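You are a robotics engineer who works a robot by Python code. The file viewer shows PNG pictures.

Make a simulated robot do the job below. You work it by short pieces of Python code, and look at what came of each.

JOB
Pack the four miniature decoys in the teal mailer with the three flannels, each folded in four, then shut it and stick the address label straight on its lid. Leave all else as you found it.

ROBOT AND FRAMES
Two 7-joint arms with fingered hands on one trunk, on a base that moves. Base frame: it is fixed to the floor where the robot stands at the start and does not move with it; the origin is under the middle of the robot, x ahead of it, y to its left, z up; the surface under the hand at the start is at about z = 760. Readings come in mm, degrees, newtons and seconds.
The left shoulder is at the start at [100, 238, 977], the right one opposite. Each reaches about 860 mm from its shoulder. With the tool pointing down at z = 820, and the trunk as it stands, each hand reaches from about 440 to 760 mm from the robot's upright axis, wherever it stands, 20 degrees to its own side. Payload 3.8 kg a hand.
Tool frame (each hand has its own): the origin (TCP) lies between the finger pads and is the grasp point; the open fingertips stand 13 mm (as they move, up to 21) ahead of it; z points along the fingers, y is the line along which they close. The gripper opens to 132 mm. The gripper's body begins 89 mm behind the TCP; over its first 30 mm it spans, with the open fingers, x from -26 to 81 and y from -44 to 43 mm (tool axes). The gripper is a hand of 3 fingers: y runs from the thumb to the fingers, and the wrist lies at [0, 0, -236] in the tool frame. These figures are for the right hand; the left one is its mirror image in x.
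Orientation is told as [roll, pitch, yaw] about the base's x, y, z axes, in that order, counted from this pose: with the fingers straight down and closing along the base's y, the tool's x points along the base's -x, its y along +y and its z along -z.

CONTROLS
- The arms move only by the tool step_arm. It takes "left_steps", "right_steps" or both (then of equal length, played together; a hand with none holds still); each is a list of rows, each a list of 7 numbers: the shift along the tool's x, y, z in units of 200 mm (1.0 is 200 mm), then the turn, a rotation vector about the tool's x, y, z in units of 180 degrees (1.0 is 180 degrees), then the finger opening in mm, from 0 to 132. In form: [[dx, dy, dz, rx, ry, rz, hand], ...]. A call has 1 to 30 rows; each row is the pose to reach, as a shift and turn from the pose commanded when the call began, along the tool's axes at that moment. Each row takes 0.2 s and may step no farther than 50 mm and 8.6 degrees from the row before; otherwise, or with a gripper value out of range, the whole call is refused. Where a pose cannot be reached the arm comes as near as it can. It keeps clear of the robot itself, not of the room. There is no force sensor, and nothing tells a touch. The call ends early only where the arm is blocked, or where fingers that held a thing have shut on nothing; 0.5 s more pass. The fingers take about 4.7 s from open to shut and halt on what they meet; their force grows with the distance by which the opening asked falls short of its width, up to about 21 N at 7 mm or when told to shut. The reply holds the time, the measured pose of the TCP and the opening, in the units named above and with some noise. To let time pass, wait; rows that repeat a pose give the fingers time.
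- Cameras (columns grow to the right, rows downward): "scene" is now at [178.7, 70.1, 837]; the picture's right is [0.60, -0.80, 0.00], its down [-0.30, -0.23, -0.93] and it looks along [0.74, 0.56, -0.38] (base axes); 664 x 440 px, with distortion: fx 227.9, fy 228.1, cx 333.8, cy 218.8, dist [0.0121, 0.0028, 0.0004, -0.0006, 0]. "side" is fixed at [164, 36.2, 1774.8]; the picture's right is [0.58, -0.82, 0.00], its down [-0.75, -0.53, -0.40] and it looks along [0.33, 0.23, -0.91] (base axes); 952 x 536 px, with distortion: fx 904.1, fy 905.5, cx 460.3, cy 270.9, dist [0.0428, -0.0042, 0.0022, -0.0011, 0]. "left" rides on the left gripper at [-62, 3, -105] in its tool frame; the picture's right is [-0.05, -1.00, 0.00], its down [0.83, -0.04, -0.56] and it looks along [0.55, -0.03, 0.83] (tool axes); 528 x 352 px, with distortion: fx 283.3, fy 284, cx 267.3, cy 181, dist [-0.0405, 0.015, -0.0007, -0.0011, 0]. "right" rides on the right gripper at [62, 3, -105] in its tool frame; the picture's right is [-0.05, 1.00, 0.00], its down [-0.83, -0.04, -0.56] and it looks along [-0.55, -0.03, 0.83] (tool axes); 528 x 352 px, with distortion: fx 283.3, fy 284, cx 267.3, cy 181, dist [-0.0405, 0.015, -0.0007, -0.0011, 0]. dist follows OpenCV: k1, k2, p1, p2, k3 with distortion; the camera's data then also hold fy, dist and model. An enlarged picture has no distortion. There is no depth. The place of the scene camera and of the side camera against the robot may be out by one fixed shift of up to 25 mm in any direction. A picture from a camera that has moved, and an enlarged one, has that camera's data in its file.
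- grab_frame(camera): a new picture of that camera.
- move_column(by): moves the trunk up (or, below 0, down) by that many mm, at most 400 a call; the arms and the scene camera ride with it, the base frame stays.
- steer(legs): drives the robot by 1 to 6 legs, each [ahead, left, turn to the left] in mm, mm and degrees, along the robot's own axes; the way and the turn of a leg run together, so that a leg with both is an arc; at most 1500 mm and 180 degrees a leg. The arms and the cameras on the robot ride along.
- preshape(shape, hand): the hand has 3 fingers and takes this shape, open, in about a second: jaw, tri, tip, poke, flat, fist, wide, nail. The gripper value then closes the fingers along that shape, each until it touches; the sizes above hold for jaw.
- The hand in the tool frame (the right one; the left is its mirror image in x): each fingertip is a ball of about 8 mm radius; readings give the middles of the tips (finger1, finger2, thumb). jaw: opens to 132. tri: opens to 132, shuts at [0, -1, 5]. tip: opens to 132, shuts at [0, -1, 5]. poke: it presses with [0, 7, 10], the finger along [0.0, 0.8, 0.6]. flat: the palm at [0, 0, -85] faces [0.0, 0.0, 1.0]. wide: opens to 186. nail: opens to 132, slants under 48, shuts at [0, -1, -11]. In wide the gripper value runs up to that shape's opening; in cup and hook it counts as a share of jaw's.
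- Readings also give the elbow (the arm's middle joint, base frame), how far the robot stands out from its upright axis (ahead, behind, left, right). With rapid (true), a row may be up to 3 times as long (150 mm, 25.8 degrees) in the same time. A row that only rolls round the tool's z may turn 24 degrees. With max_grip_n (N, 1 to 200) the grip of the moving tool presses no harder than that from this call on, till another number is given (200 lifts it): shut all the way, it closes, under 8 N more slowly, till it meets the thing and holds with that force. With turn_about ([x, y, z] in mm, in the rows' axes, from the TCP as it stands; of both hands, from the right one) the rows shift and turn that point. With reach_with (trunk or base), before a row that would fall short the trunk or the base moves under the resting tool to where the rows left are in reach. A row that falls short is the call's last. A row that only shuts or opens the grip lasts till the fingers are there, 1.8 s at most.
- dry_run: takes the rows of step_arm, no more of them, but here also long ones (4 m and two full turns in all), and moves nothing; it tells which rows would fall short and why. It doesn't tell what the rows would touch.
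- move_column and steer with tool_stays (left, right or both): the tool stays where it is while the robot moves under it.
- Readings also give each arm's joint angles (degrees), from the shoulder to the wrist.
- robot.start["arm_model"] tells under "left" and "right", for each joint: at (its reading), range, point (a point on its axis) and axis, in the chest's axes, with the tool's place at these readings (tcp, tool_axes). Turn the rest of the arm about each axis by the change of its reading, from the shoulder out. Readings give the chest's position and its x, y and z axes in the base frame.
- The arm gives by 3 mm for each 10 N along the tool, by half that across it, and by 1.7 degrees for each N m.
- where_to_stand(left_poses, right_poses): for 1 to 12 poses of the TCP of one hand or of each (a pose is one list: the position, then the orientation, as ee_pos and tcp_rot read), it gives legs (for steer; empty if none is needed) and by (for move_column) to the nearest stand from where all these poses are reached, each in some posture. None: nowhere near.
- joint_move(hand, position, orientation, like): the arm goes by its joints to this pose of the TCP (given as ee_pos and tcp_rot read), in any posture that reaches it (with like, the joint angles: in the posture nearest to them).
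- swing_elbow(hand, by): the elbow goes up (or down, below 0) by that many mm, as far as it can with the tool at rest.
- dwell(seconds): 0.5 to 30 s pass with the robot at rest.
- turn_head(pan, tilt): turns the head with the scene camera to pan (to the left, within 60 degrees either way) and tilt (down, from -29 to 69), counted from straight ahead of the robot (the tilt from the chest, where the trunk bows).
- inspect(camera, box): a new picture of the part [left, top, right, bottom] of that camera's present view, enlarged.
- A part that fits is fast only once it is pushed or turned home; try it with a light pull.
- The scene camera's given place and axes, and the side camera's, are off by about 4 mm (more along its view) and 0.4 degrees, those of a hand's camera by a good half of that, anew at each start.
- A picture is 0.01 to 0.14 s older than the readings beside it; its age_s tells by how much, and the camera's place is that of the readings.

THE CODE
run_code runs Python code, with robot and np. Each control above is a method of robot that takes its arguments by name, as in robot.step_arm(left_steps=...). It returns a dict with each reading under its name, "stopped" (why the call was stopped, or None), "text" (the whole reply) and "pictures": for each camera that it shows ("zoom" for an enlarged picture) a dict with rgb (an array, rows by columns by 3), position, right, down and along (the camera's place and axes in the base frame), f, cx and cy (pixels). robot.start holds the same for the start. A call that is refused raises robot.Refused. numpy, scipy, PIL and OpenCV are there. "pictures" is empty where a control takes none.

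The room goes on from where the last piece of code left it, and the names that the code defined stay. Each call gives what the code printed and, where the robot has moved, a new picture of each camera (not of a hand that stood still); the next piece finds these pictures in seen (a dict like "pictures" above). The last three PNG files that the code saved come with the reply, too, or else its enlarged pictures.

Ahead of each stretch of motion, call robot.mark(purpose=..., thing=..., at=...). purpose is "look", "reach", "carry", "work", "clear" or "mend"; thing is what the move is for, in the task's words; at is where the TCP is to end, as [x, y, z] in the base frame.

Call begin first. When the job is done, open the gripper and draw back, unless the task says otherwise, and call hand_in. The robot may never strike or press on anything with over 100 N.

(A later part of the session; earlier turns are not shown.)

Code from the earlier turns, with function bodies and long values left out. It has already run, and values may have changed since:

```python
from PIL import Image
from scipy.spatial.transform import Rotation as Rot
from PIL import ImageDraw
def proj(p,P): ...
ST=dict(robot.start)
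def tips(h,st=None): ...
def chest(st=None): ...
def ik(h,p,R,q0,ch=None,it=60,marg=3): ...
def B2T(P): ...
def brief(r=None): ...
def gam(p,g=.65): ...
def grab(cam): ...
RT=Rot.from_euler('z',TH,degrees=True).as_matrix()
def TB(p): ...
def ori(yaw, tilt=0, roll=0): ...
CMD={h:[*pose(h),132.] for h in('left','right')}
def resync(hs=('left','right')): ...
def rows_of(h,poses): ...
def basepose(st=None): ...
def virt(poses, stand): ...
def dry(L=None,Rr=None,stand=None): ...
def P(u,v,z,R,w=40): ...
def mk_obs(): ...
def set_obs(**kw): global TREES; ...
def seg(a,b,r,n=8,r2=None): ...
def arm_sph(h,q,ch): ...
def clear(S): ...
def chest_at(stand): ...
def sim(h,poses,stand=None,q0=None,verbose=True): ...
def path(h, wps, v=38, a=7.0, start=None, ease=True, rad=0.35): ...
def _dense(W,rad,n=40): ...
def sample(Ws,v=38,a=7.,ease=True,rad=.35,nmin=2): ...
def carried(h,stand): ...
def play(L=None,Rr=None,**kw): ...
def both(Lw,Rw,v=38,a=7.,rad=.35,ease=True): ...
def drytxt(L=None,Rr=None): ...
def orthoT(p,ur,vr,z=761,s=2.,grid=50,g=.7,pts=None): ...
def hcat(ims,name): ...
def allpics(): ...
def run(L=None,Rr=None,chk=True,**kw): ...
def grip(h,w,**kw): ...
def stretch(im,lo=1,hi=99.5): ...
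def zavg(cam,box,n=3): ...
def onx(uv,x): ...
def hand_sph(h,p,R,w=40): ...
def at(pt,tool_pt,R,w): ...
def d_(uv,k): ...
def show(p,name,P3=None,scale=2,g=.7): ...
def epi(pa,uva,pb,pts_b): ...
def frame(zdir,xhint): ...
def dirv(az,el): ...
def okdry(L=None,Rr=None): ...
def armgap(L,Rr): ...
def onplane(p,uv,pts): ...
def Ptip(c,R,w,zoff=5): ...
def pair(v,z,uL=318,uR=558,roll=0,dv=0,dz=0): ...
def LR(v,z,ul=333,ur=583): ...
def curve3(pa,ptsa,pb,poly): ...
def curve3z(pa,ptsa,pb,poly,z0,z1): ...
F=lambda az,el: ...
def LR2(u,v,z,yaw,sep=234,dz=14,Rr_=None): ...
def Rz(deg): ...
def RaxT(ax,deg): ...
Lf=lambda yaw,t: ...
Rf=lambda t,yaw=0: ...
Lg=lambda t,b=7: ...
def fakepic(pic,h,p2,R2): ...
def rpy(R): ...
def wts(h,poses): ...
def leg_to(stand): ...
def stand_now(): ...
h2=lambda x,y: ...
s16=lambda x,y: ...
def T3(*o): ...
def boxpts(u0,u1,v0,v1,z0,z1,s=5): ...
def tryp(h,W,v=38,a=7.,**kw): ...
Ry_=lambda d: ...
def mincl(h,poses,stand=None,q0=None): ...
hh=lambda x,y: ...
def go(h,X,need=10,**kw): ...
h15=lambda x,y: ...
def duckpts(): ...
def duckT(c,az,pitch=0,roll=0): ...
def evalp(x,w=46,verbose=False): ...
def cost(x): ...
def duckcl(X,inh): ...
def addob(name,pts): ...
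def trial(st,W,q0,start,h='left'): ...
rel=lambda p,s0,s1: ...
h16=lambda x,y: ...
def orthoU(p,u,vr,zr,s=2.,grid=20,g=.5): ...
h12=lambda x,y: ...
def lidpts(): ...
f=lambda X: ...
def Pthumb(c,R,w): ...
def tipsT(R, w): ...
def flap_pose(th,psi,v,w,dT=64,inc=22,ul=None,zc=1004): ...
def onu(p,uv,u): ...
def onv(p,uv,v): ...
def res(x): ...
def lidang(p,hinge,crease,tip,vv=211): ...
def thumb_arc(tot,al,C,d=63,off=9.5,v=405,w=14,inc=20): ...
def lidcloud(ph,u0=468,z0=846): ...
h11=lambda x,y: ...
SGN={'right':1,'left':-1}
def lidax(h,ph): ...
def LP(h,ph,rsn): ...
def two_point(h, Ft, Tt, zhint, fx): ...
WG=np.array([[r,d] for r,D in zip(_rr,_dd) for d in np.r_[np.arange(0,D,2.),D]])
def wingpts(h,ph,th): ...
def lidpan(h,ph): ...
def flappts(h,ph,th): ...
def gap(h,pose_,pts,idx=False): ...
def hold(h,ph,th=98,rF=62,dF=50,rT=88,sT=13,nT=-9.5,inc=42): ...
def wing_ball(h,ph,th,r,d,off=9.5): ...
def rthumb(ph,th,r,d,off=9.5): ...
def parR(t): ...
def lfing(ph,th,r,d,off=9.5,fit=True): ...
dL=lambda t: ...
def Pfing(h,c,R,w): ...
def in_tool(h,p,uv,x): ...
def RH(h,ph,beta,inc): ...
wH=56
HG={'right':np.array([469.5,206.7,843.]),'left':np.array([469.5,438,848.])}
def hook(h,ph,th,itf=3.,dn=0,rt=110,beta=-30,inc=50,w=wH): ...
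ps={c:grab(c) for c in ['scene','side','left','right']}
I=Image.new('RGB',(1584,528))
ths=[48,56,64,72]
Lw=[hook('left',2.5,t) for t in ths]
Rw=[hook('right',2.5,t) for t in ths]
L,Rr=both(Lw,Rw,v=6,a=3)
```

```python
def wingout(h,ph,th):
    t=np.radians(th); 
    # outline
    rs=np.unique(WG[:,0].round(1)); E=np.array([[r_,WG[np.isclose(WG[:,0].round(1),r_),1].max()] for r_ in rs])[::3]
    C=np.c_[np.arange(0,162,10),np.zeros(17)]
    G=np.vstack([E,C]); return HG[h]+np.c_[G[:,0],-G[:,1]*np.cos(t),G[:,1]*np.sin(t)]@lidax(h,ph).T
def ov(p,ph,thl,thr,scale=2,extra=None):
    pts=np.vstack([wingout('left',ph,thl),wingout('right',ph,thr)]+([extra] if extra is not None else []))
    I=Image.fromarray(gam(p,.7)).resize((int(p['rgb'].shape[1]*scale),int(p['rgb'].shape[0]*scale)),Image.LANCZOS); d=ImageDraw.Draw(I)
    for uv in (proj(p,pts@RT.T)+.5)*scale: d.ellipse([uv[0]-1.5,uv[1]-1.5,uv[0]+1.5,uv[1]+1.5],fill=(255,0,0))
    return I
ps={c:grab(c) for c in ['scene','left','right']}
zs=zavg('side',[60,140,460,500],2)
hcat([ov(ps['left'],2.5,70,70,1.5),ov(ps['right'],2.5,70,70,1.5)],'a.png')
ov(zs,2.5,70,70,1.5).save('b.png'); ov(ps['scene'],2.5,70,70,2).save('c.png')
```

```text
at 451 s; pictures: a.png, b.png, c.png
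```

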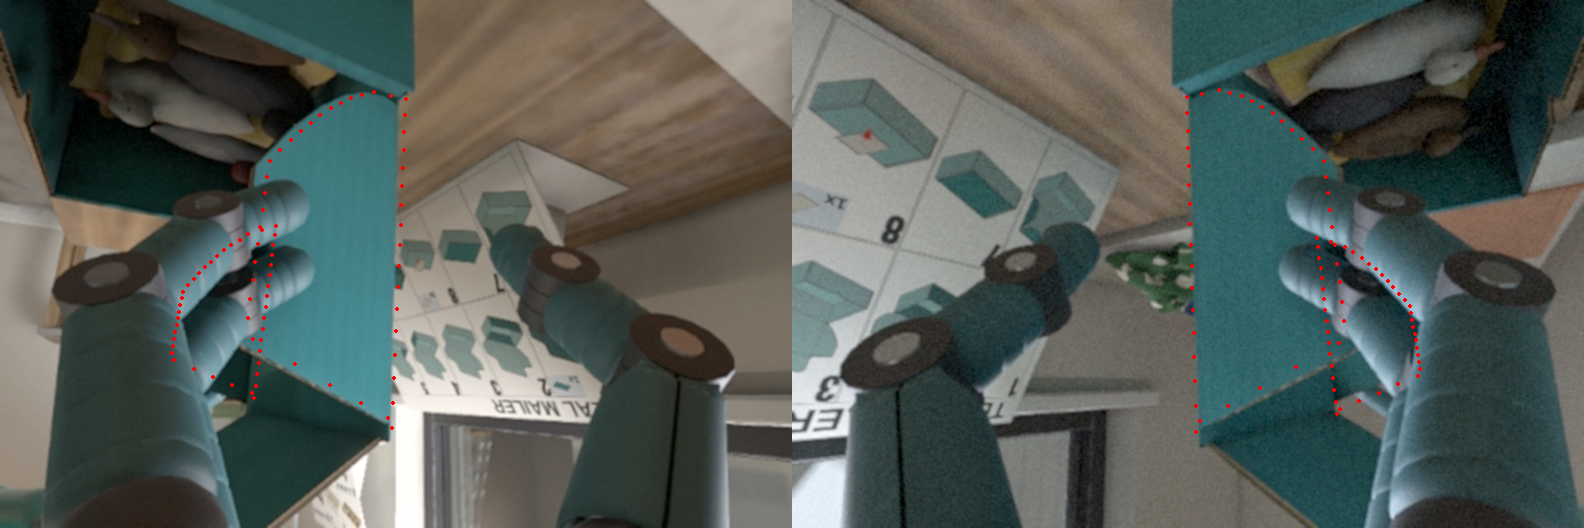

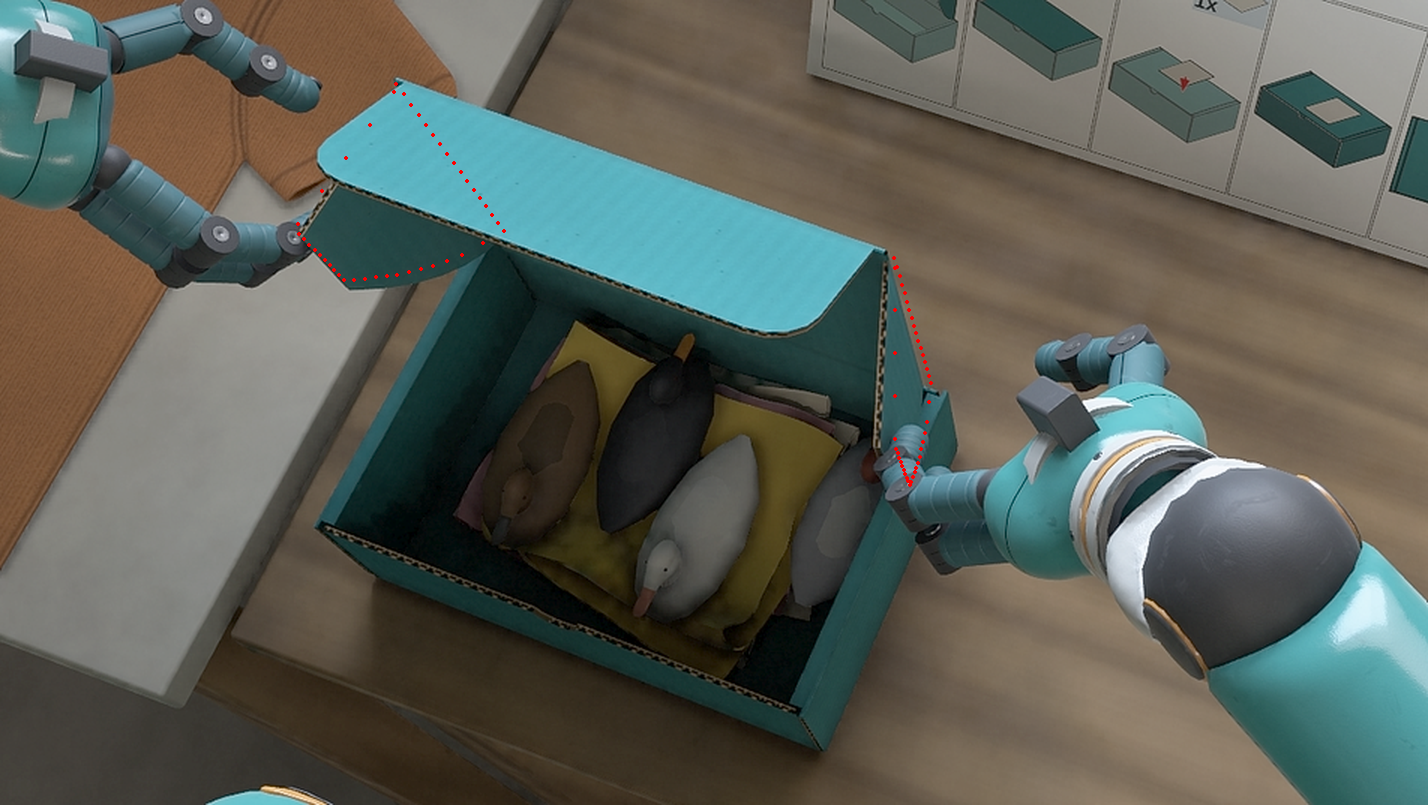

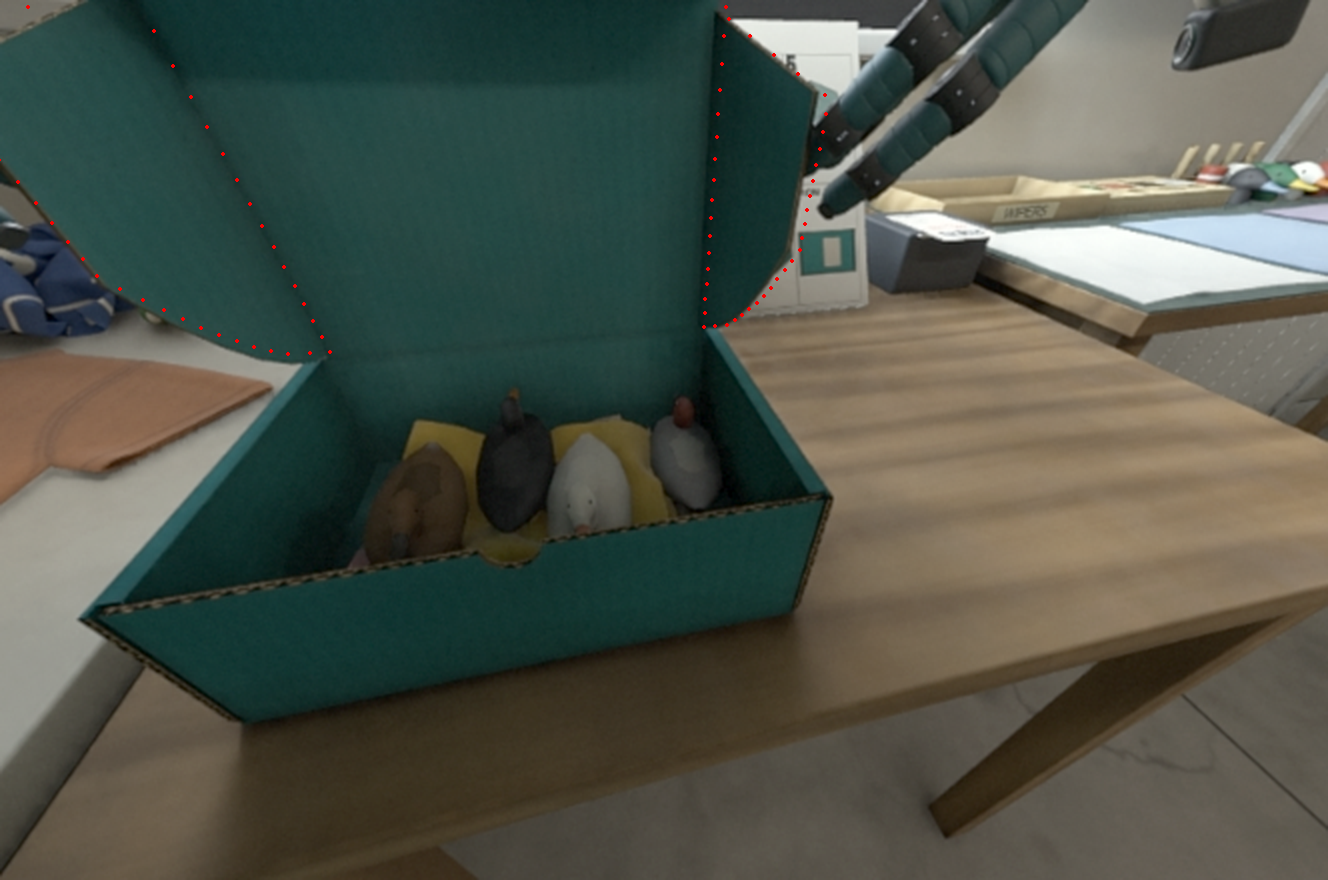

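```python
PH0=3.2
def tolid(h,ph,X): return (np.atleast_2d(X)-HG[h])@lidax(h,ph)
for h in('left','right'):
    print(h,tolid(h,PH0,B2T(tips(h).T).T if False else np.array([B2T(x) for x in tips(h)])).round(1))
    print([ (j['range']) for j in robot.start['arm_model'][h]['joints']] if 'joints' in robot.start['arm_model'][h] else robot.start['arm_model'][h].keys())
def rimpts():
    a=[]
    for v0,v1 in((199,207.5),(439,448)):
        g=np.mgrid[298:470:2,v0:v1:2,800:845:4].reshape(3,-1).T; a.append(g)
    a.append(np.mgrid[298:301.5:3,199:448:2,800:845:4].reshape(3,-1).T); a.append(np.mgrid[467:470.5:3,199:448:2,800:845:4].reshape(3,-1).T)
    return np.vstack(a).astype(float)
RIM={'right':rimpts()+[0,0,0],'left':rimpts()+[0,0,4]}
def ballpose(h,ph,th,r,d,R,w,off=8.5): return Pfing(h,wing_ball(h,ph,th,r,d,off),R,w)
for rT in(70,85,100,115):
  for inc in (35,45):
    X=[hold('left',ph,97,110,48,rT,13,-9.5,inc) for ph in np.arange(3,53,7.)]
    pre=path('left',[X[0]],v=10,a=5)
    q=np.array(ST['left_joint angles'],float); 
    for p_,R_,w_ in pre: q,e=ik('left',p_,R_,q,chest(),marg=1)
    q0=q.copy()
    for p_,R_,w_ in X: q,e=ik('left',p_,R_,q,chest(),marg=1)
    ang=np.degrees(Rot.from_matrix(CMD['left'][1].T@X[0][1]).magnitude())
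    print(rT,inc,'w %.0f'%X[0][2],'turn %.0f'%ang,q0.round(0),q.round(0),'e %.1f'%e,'wing',gap('left',X[0],wingpts('left',3,97),True)[:2],'lid',gap('left',X[0],lidpan('left',3)),'flap',gap('left',X[0],flappts('left',3,58)),'rim',gap('left',X[0],RIM['left']),gap('left',X[-1],RIM['left']))
```

```text
left [[ 95.3 -43.8  65.8]
 [110.9 -27.9  56.9]
 [103.2 -72.5  -0.4]]
dict_keys(['at', 'range', 'point', 'axis', 'slides', 'tcp', 'tool_axes'])
right [[ 95.6 -43.2  67.1]
 [109.6 -26.5  55.8]
 [102.4 -71.   -0.5]]
dict_keys(['at', 'range', 'point', 'axis', 'slides', 'tcp', 'tool_axes'])
70 35 w 55 turn 57 [ 75.  58. -63.  72. -30.  86.  14.] [ 58.  78. -56. 114. -52.  44. -10.] e 0.0 wing (np.float64(0.2230419603816678), 29) lid -0.5 flap 53.7 rim 60.7 4.3
70 45 w 55 turn 57 [ 82.  57. -66.  71. -37.  90.  18.] [ 68.  81. -63. 122. -69.  41.  11.] e 0.0 wing (np.float64(0.23306476003395815), 29) lid -0.5 flap 47.1 rim 60.6 8.7
85 35 w 48 turn 55 [ 77.  62. -62.  79. -35.  81.   9.] [ 58.  83. -57. 123. -62.  34. -10.] e 0.0 wing (np.float64(0.2453461102800798), 29) lid -0.4 flap 54.6 rim 75.5 7.8
85 45 w 48 turn 55 [ 83.  61. -65.  80. -43.  84.  14.] [ 69.  85. -66. 130. -87.  33.  19.] e 0.1 wing (np.float64(0.2559008526134239), 29) lid -0.4 flap 47.9 rim 75.4 12.0
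100 35 w 44 turn 55 [ 77.  67. -60.  88. -41.  74.   3.] [ 58.  87. -60. 131. -76.  22.  -8.] e 0.1 wing (np.float64(0.2588294113830365), 29) lid -0.3 flap 44.5 rim 78.3 12.1
100 45 w 44 turn 55 [ 83.  67. -63.  91. -49.  74.  11.] [  65.   88.  -66.  139. -117.   27.   35.] e 0.0 wing (np.float64(0.2696713061174023), 29) lid -0.3 flap 40.1 rim 81.3 15.8
115 35 w 43 turn 58 [ 75.  72. -58.  98. -45.  63.  -3.] [  53.   90.  -62.  136. -105.   10.    5.] e 0.1 wing (np.float64(0.257600145064675), 29) lid -0.2 flap 26.9 rim 80.0 16.6
115 45 w 43 turn 56 [ 81.  74. -62. 103. -54.  63.   7.] [  35.   83.  -39.  143. -136.   30.   33.] e 0.3 wing (np.float64(0.2684638169263387), 29) lid -0.1 flap 23.2 rim 83.0 18.9
at 451 s; pictures: none, as the robot has not moved
```

```python
for h in('left','right'): print(h,robot.start['arm_model'][h]['range'])
def slerp(R0,R1,f): return R0@Rot.from_rotvec(Rot.from_matrix(R0.T@R1).as_rotvec()*f).as_matrix()
RL0=CMD['left'][1].copy(); RR0=CMD['right'][1].copy()
def cmdball(h):
    p,R,w=CMD[h]; return B2T(p+R@np.array([-12 if h=='right' else 12,w/2+8,5]))
for h in('left','right'):
    b=tolid(h,PH0,cmdball(h))[0]; print(h,b.round(1))
    for th in(70,72,74):
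        t=np.radians(th); print('  th',th,'d %.1f off %.1f'%(-b[1]*np.cos(t)+b[2]*np.sin(t),-b[1]*np.sin(t)-b[2]*np.cos(t)))
HL=hold('left',5,97,110,52,95,13,-11,45)
Lw=[];Rw=[]
for f in np.linspace(0,1,9)[1:]:
    th=72+25*min(1,f*1.15); ph=PH0+(5-PH0)*f
    R=slerp(RL0,HL[1],f); w=np.interp(f,[0,.5,.8,1],[56,60,58,HL[2]])
    Lw.append(ballpose('left',ph,th,110,63-11*f,R,w,8.0))
    Rw.append(ballpose('right',ph,th,110,63-4*f,RR0,56,8.0))
    print('%.2f th %.0f'%(f,th),'thumb',tolid('left',ph,B2T(Lw[-1][0]+R@np.array([0,-(w/2+8.6),4])))[0].round(0),'low',tolid('left',ph,B2T(Lw[-1][0]+R@np.array([-12,w/2+8,5])))[0].round(0),'gapL',gap('left',Lw[-1],wingpts('left',ph,th),True)[:2],gap('left',Lw[-1],lidpan('left',ph)),gap('left',Lw[-1],flappts('left',ph,58)),'gapR',gap('right',Rw[-1],wingpts('right',ph,th),True)[:2])
L,Rr=both(Lw,Rw,v=12,a=5); print(len(L)); sim('left',L); sim('right',Rr); print(dry(L,Rr)['text'][:300])
```

```text
left [[-66.0, 170.0], [-23.0, 147.0], [-147.0, 147.0], [2.0, 144.0], [-164.0, 164.0], [-115.0, 115.0], [-172.0, 172.0]]
right [[-66.0, 170.0], [-23.0, 147.0], [-147.0, 147.0], [2.0, 144.0], [-164.0, 164.0], [-115.0, 115.0], [-172.0, 172.0]]
left [110.7 -27.4  57.3]
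  th 70 d 63.3 off 6.2
  th 72 d 63.0 off 8.4
  th 74 d 62.7 off 10.6
right [110.7 -27.4  57.3]
  th 70 d 63.3 off 6.2
  th 72 d 63.0 off 8.4
  th 74 d 62.7 off 10.6
0.12 th 76 thumb [101. -61.  -6.] low [ 94. -40.  65.] gapL (np.float64(-1.8074985518351196), 29) 51.5 62.8 gapR (np.float64(-1.91371309636056), 41)
0.25 th 79 thumb [100. -50. -10.] low [ 94. -36.  64.] gapL (np.float64(-1.7032716229101057), 29) 41.2 61.4 gapR (np.float64(-1.8174499107057533), 43)
0.38 th 83 thumb [ 98. -39. -15.] low [ 94. -33.  62.] gapL (np.float64(-1.6263342993221297), 29) 31.2 59.4 gapR (np.float64(-1.8017319873378979), 43)
0.50 th 86 thumb [ 97. -27. -18.] low [ 94. -29.  59.] gapL (np.float64(-1.5677173725320852), 29) 22.0 57.1 gapR (np.float64(-1.7548215872038986), 43)
0.62 th 90 thumb [ 96. -14. -19.] low [ 93. -25.  57.] gapL (np.float64(-1.4560027760699743), 29) 13.8 54.6 gapR (np.float64(-1.694304617435896), 43)
0.75 th 94 thumb [ 95.  -2. -19.] low [ 93. -22.  54.] gapL (np.float64(-1.3573225735234864), 29) 9.6 51.5 gapR (np.float64(-1.7097526439069943), 43)
0.88 th 97 thumb [ 95.   8. -16.] low [ 93. -18.  51.] gapL (np.float64(-1.3091955455789002), 29) 6.5 48.1 gapR (np.float64(-1.69528528380821), 43)
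1.00 th 97 thumb [ 95.  14. -11.] low [ 92. -17.  48.] gapL (np.float64(-1.248346283706697), 29) 1.3 45.6 gapR (np.float64(-1.6767231533966838), 43)
12
left ikerr 0.1 head 298 qend [ 82.  68. -63.  93. -48.  73.  14.] {}
right ikerr 0.2 head 271 qend [ 68.  84. -52. 132.  80. -45. -83.] {}
every row is in reach
left fingertips at the last pose, as now bent (base frame): [[279.0, 547.0, 936.0], [278.0, 530.0, 953.0], [350.0, 531.0, 944.0]]
right fingertips at the last pose, as now bent (base frame): [[329.0, 285.0, 931.0], [335.0, 303.0, 947.0], [402.0, 275.0, 943.0]]
at 451 s; pictures: scene, side
```

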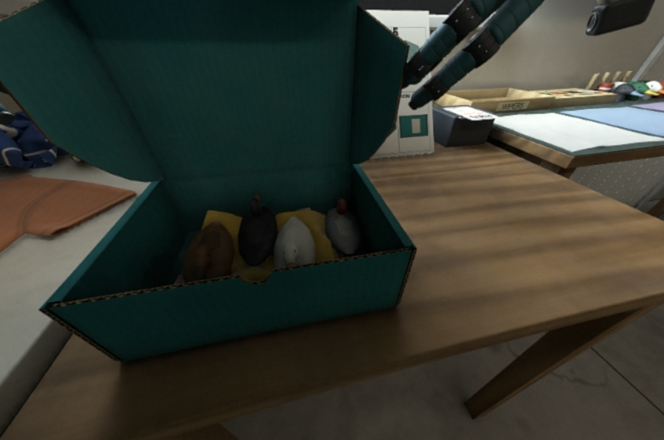

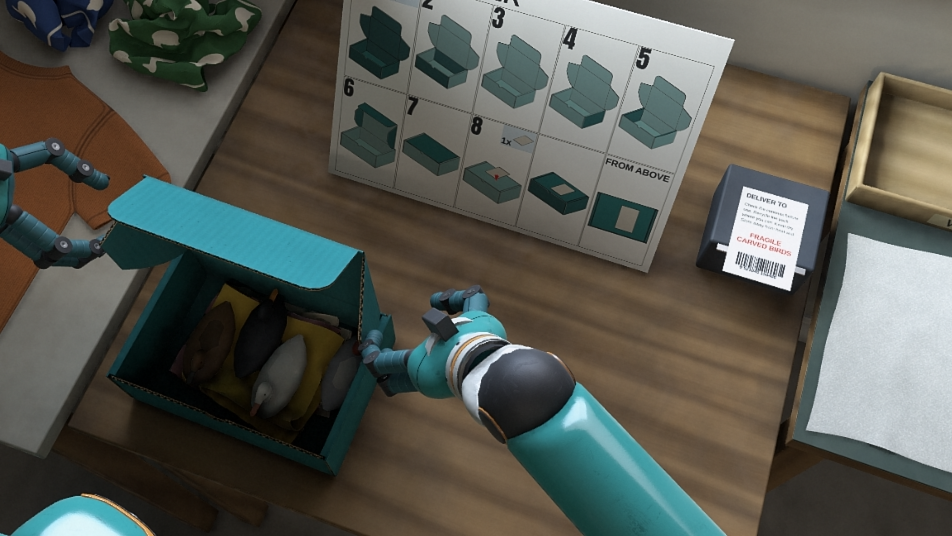

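```python
HL=hold('left',5,97,110,52,83,20,-11.5,45); print('w',HL[2])
RRb=RH('right',5,-18,50)
Lw=[];Rw=[]
for f in np.linspace(0,1,9)[1:]:
    th=72+25*min(1,f*1.1); ph=PH0+(5-PH0)*f
    R=slerp(RL0,HL[1],f); w=56; Rr_=slerp(RR0,RRb,f)
    Lw.append(ballpose('left',ph,th,110.5,63-11*f,R,w,8.2))
    Rw.append(ballpose('right',ph,th,110.5,63-6*f,Rr_,56,8.4))
    print('%.2f th %.0f'%(f,th),'thumb',tolid('left',ph,B2T(Lw[-1][0]+R@np.array([0,-(w/2+8.6),4])))[0].round(0),'low',tolid('left',ph,B2T(Lw[-1][0]+R@np.array([-12,w/2+8,5])))[0].round(0),'gapL',gap('left',Lw[-1],wingpts('left',ph,th)),gap('left',Lw[-1],lidpan('left',ph)),gap('left',Lw[-1],flappts('left',ph,58)),'gapR',gap('right',Rw[-1],wingpts('right',ph,th),True)[:2],gap('right',Rw[-1],lidpan('right',ph)))
L,Rr=both(Lw,Rw,v=12,a=4.5); print(len(L)); sim('left',L); sim('right',Rr)
ok=min(gap('left',x,lidpan('left',5)) for x in Lw[:-1])>1.5 and abs(HL[2]-56)<2.5
print(ok)
if ok:
    robot.mark(purpose='work',thing='lid wings of the teal mailer',at=Rr[-1][0].tolist())
    r=run(L,Rr)
    for h in('left','right'): print(h,ST[h+'_fingertips'])
```

```text
w 55.84234226084936
0.12 th 75 thumb [100. -61.  -5.] low [ 95. -40.  66.] gapL -1.6 50.9 62.5 gapR (np.float64(-1.4022024932396295), 43) 53.6
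0.25 th 79 thumb [ 97. -49.  -9.] low [ 95. -37.  64.] gapL -1.5 39.6 60.9 gapR (np.float64(-1.3923104713115375), 43) 51.7
0.38 th 82 thumb [ 94. -37. -11.] low [ 95. -33.  62.] gapL -1.4 28.5 58.8 gapR (np.float64(-1.3157675483306281), 43) 46.5
0.50 th 86 thumb [ 91. -25. -13.] low [ 94. -30.  60.] gapL -1.3 17.8 56.4 gapR (np.float64(-1.3093538969568126), 43) 41.3
0.62 th 89 thumb [ 89. -12. -14.] low [ 94. -26.  58.] gapL -1.2 8.7 53.7 gapR (np.float64(-1.277385164017696), 43) 36.2
0.75 th 93 thumb [ 87.   0. -14.] low [ 93. -22.  55.] gapL -1.1 4.5 50.7 gapR (np.float64(-1.1850843871819432), 43) 31.2
0.88 th 96 thumb [ 85.  12. -14.] low [ 93. -19.  53.] gapL -1.1 3.6 47.0 gapR (np.float64(-1.1977132016069998), 43) 26.3
1.00 th 97 thumb [ 83.  21. -12.] low [ 92. -17.  50.] gapL -1.0 1.8 44.5 gapR (np.float64(-1.164798907321483), 43) 24.1
15
left ikerr 0.1 head 298 qend [ 84.  60. -65.  81. -44.  84.  13.] {}
right ikerr 0.0 head 279 qend [  69.   82.  -52.  126.   93.  -45. -106.] {}
True
left ikerr 0.1 head 298 qend [ 84.  60. -65.  81. -44.  84.  13.] {}
right ikerr 0.0 head 279 qend [  69.   82.  -52.  126.   93.  -45. -106.] {}
left at [443.3 434.9 941.6] err [-0.2 -0.2  0.3] ang 0.3 w 56.8 q [84, 60, -65, 81, -44, 84, 12] elb [ 298.  747. 1118.]
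right at [432.9 182.5 946.9] err [-0.2  0.1  0.1] ang 0.2 w 55.4 q [69, 82, -51, 126, 93, -46, -106] elb [ 198. -206. 1139.]
left [[-12.0, 35.1, 5.5], [11.4, 37.6, 5.1], [-0.1, -36.5, 4.0]]
right [[12.1, 35.6, 4.7], [-12.0, 36.0, 6.6], [0.0, -36.8, 5.0]]
at 455 s; pictures: scene, right, left, side
```

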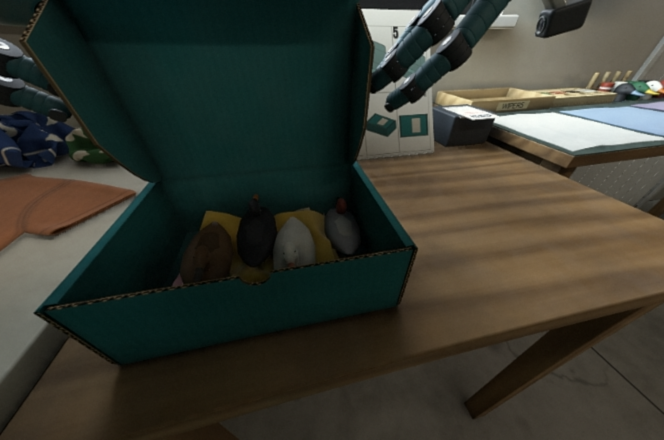

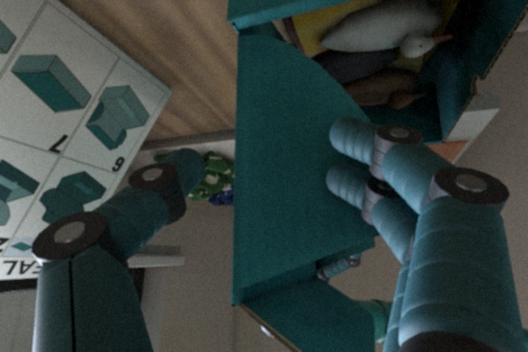

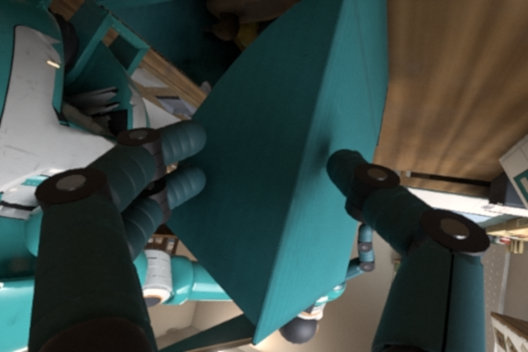

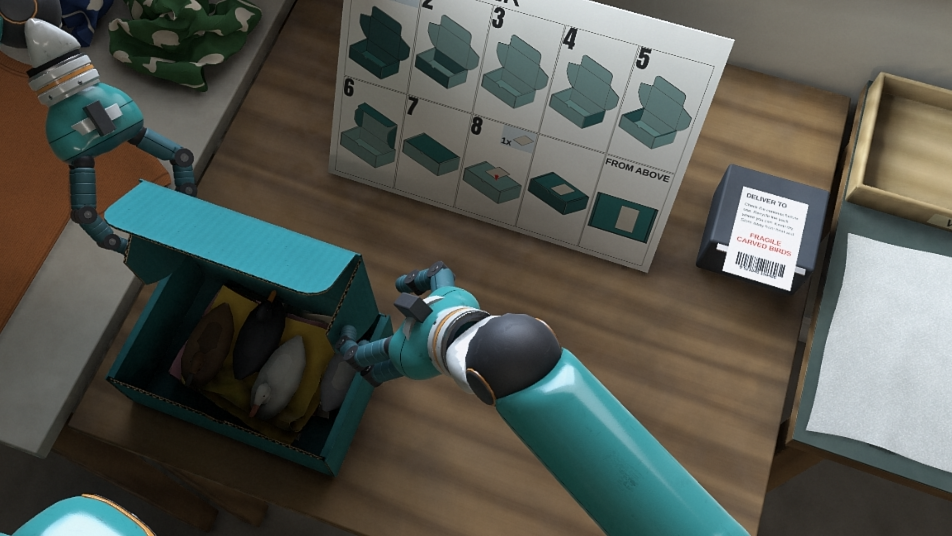

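```python
ps={c:grab(c) for c in ['scene','left','right']}
zs=zavg('side',[60,140,460,500],2)
rimline=np.array([[u,v,844] for u in np.arange(300,470,12) for v in (208,443)]+[[299.6,v,844] for v in np.arange(200,453,12)])
hcat([ov(ps['left'],6,97,97,1.5),ov(ps['right'],6,97,97,1.5)],'a.png')
ov(zs,6,97,97,1.5,rimline).save('b.png'); ov(ps['scene'],6,97,97,2,rimline).save('c.png')
```

```text
at 455 s; pictures: a.png, b.png, c.png
```

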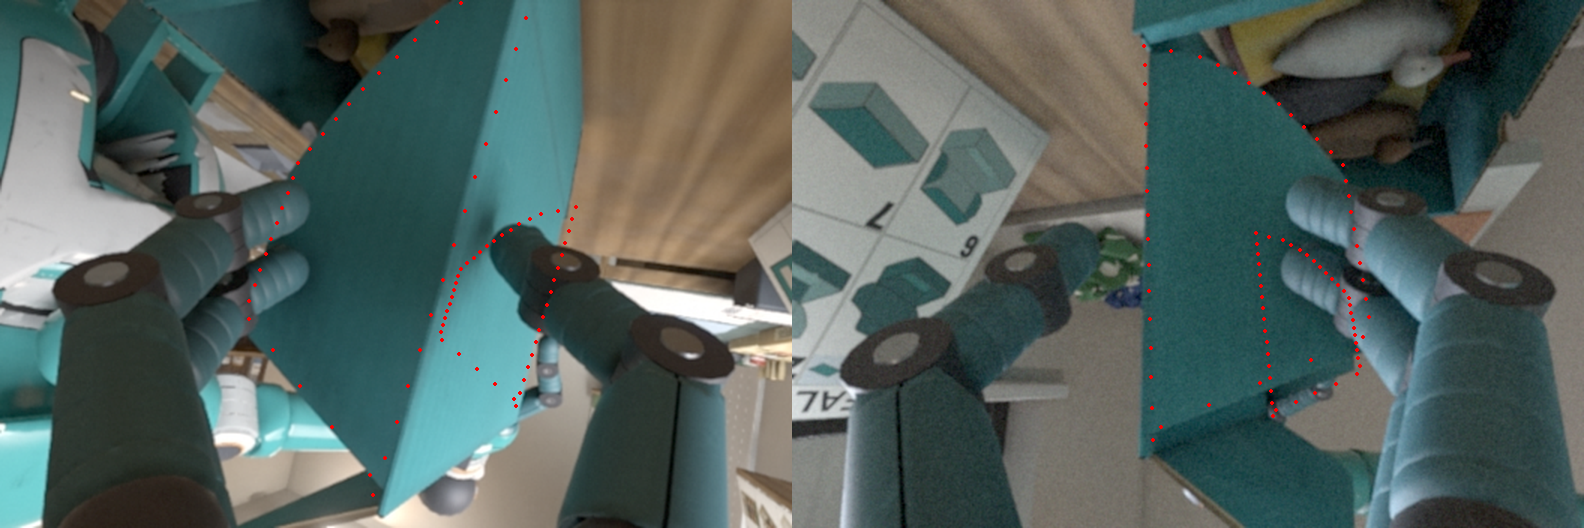

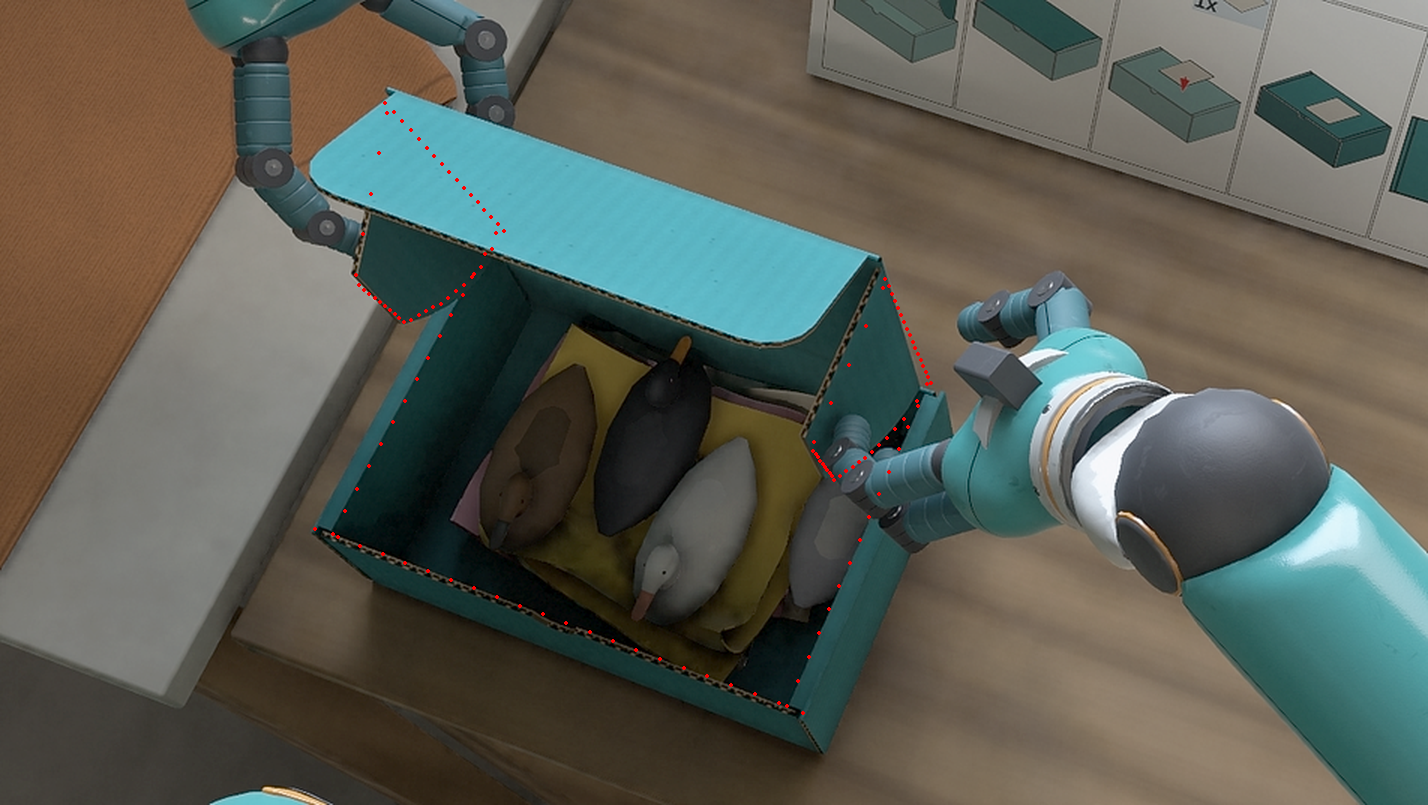

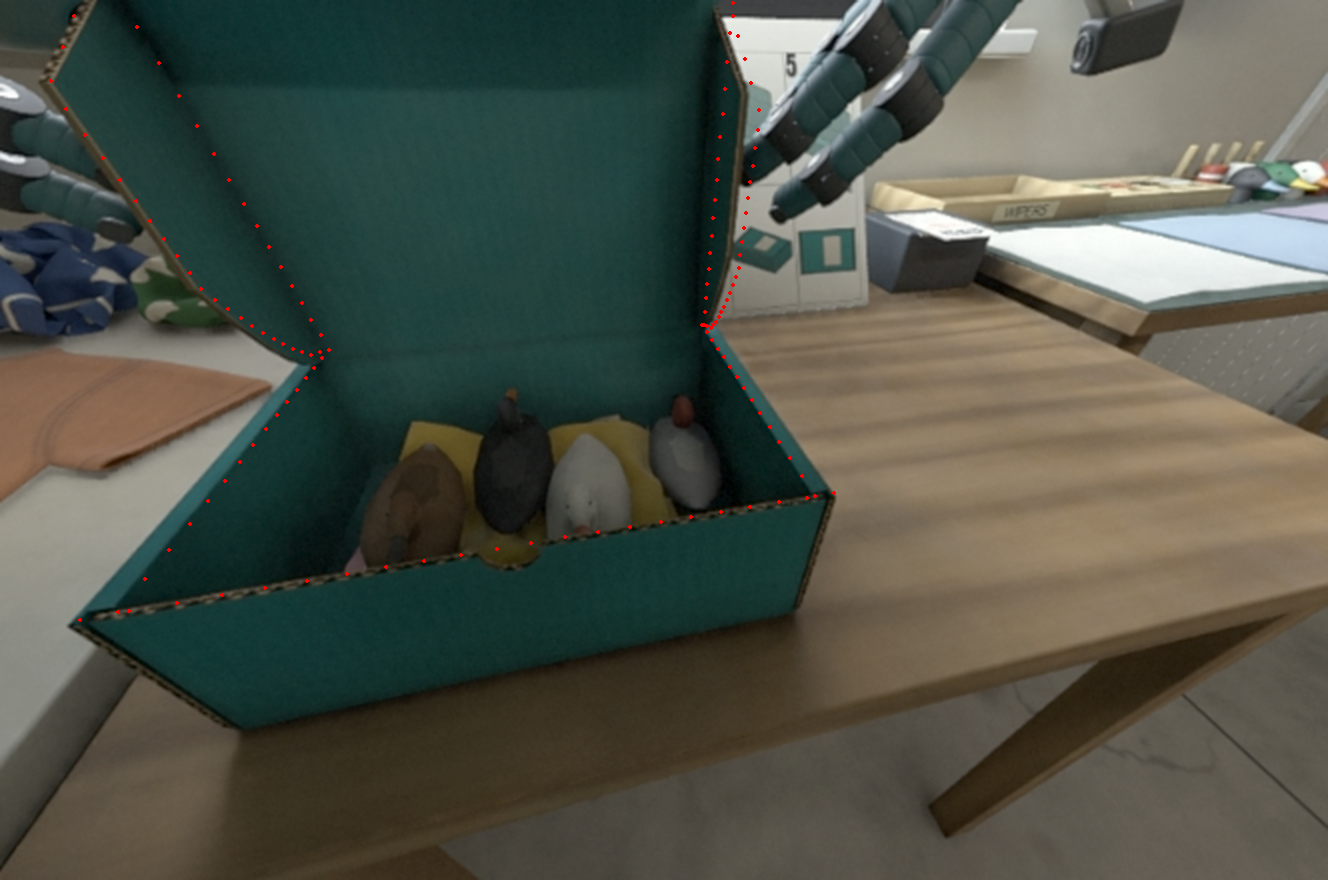

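```python
HG['left']=np.array([468.5,438.5,848.]); 
L5=tuple(CMD['left']); R5=tuple(CMD['right'])
def rotlid(h,X,dph,roll=1.,pt=None):
    # turn pose with the lid about the hinge; roll<1: hand turns less, point pt (tool frame) rides with the lid
    Q=RT@lidax(h,dph)@lidax(h,0).T@RT.T; H=TB(HG[h]); p,R,w=X
    pt=np.zeros(3) if pt is None else np.array(pt,float)
    c=H+Q@(p+R@pt-H); R2=slerp(R,Q@R,roll); return (c-R2@pt,R2,w)
def low(ph): return rotlid('left',L5,ph-5,1.,[12,36,5]),rotlid('right',R5,ph-5,0.,[-12,36,5])
for ph in(15,28,38,46,50):
    l,r_=low(ph); print(ph,'rimL',gap('left',l,RIM['left']),'rimR',gap('right',r_,RIM['right']),'R wing',gap('right',r_,wingpts('right',ph,97)),'R lid',gap('right',r_,lidpan('right',ph)),'flap',gap('right',r_,flappts('right',ph,58)),gap('left',l,flappts('left',ph,58)))
W=[low(p_) for p_ in(10,16,22,28,34,40,46)]
L,Rr=both([a for a,b in W],[b for a,b in W],v=8,a=4); sim('left',L); sim('right',Rr); print(dry(L,Rr)['text'][:60])
L,Rr=both([a for a,b in W[:4]],[b for a,b in W[:4]],v=7,a=3.5); print(len(L))
robot.mark(purpose='work',thing='lid of the teal mailer',at=L[-1][0].tolist())
r=run(L,Rr)
for h in('left','right'): print(h,ST[h+'_fingertips'])
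```

```text
15 rimL 67.3 rimR 66.2 R wing -1.2 R lid 23.6 flap 42.7 43.8
28 rimL 49.3 rimR 45.2 R wing -1.2 R lid 23.0 flap 37.2 43.8
38 rimL 33.5 rimR 26.9 R wing -1.1 R lid 23.7 flap 33.5 43.8
46 rimL 20.2 rimR 12.0 R wing -1.1 R lid 25.5 flap 31.3 43.8
50 rimL 13.4 rimR 5.4 R wing -1.1 R lid 26.9 flap 30.4 43.8
left ikerr 0.2 head 278 qend [ 74.  82. -65. 126. -79.  42.  17.] {'hbox': (25, 12)}
right ikerr 0.2 head 255 qend [ 58.  83. -56. 134.  76. -37. -98.] {'hbox': (14, 12)}
every row is in reach
left fingertips at the last pose, as n
9
left ikerr 0.2 head 290 qend [ 79.  74. -63. 109. -58.  61.  12.] {}
right ikerr 0.2 head 257 qend [  63.   84.  -54.  132.   84.  -41. -101.] {}
left at [409.5 435.7 925.3] err [0.5 0.6 1.2] ang 0.3 w 57.0 q [79, 74, -64, 109, -58, 60, 12] elb [ 244.  804. 1139.]
right at [397.2 182.8 912. ] err [-0.2  0.5 -0.3] ang 0.2 w 55.8 q [62, 83, -54, 132, 84, -40, -101] elb [ 181. -214. 1132.]
left [[-12.0, 35.1, 5.5], [11.4, 37.6, 5.1], [0.2, -38.2, 5.3]]
right [[12.1, 35.6, 4.7], [-12.0, 36.1, 4.3], [0.0, -36.8, 5.0]]
at 457 s; pictures: scene, right, left, side
```

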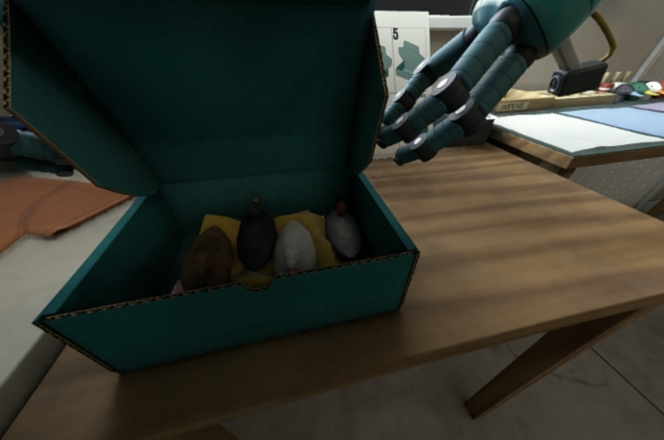

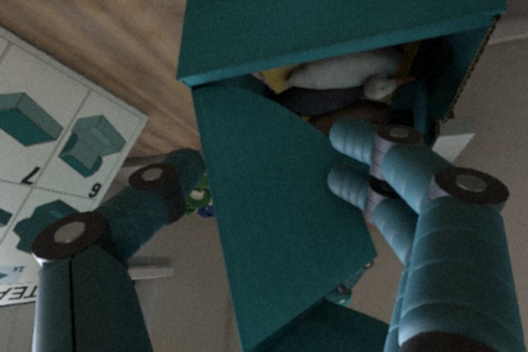

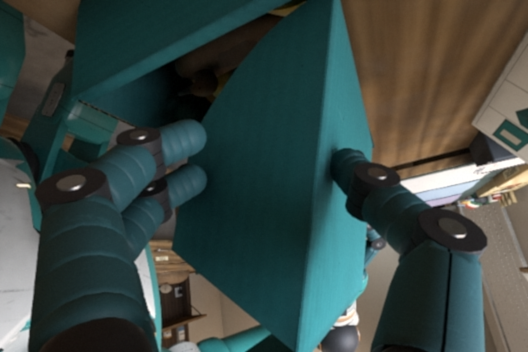

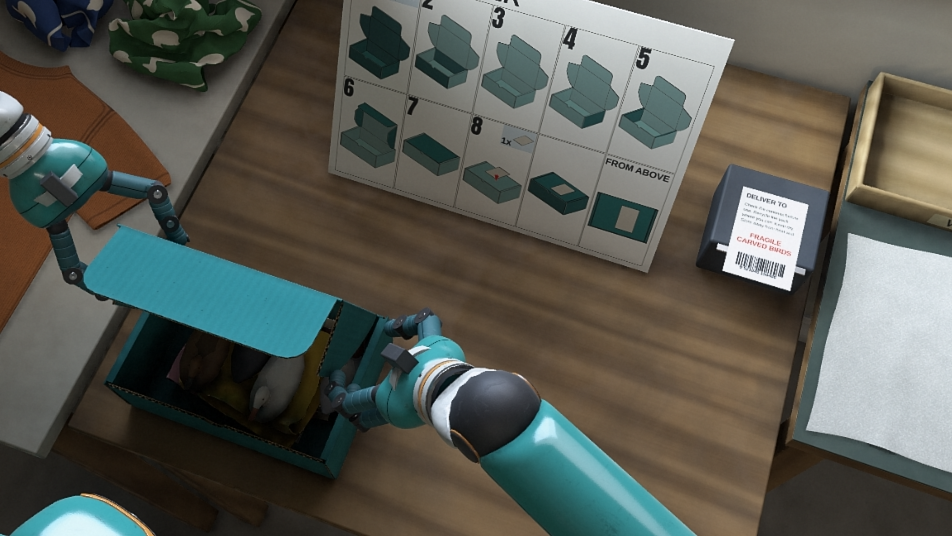

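```python
ps={c:grab(c) for c in ['scene','left','right']}
zs=zavg('side',[60,180,460,520],2)
hcat([ov(ps['left'],28,97,97,1.5),ov(ps['right'],28,97,97,1.5)],'a.png')
ov(zs,28,97,97,1.5,rimline).save('b.png'); zc=zavg('scene',[0,60,450,400],3); ov(zc,28,97,97,2,rimline).save('c.png')
```

```text
at 457 s; pictures: a.png, b.png, c.png
```

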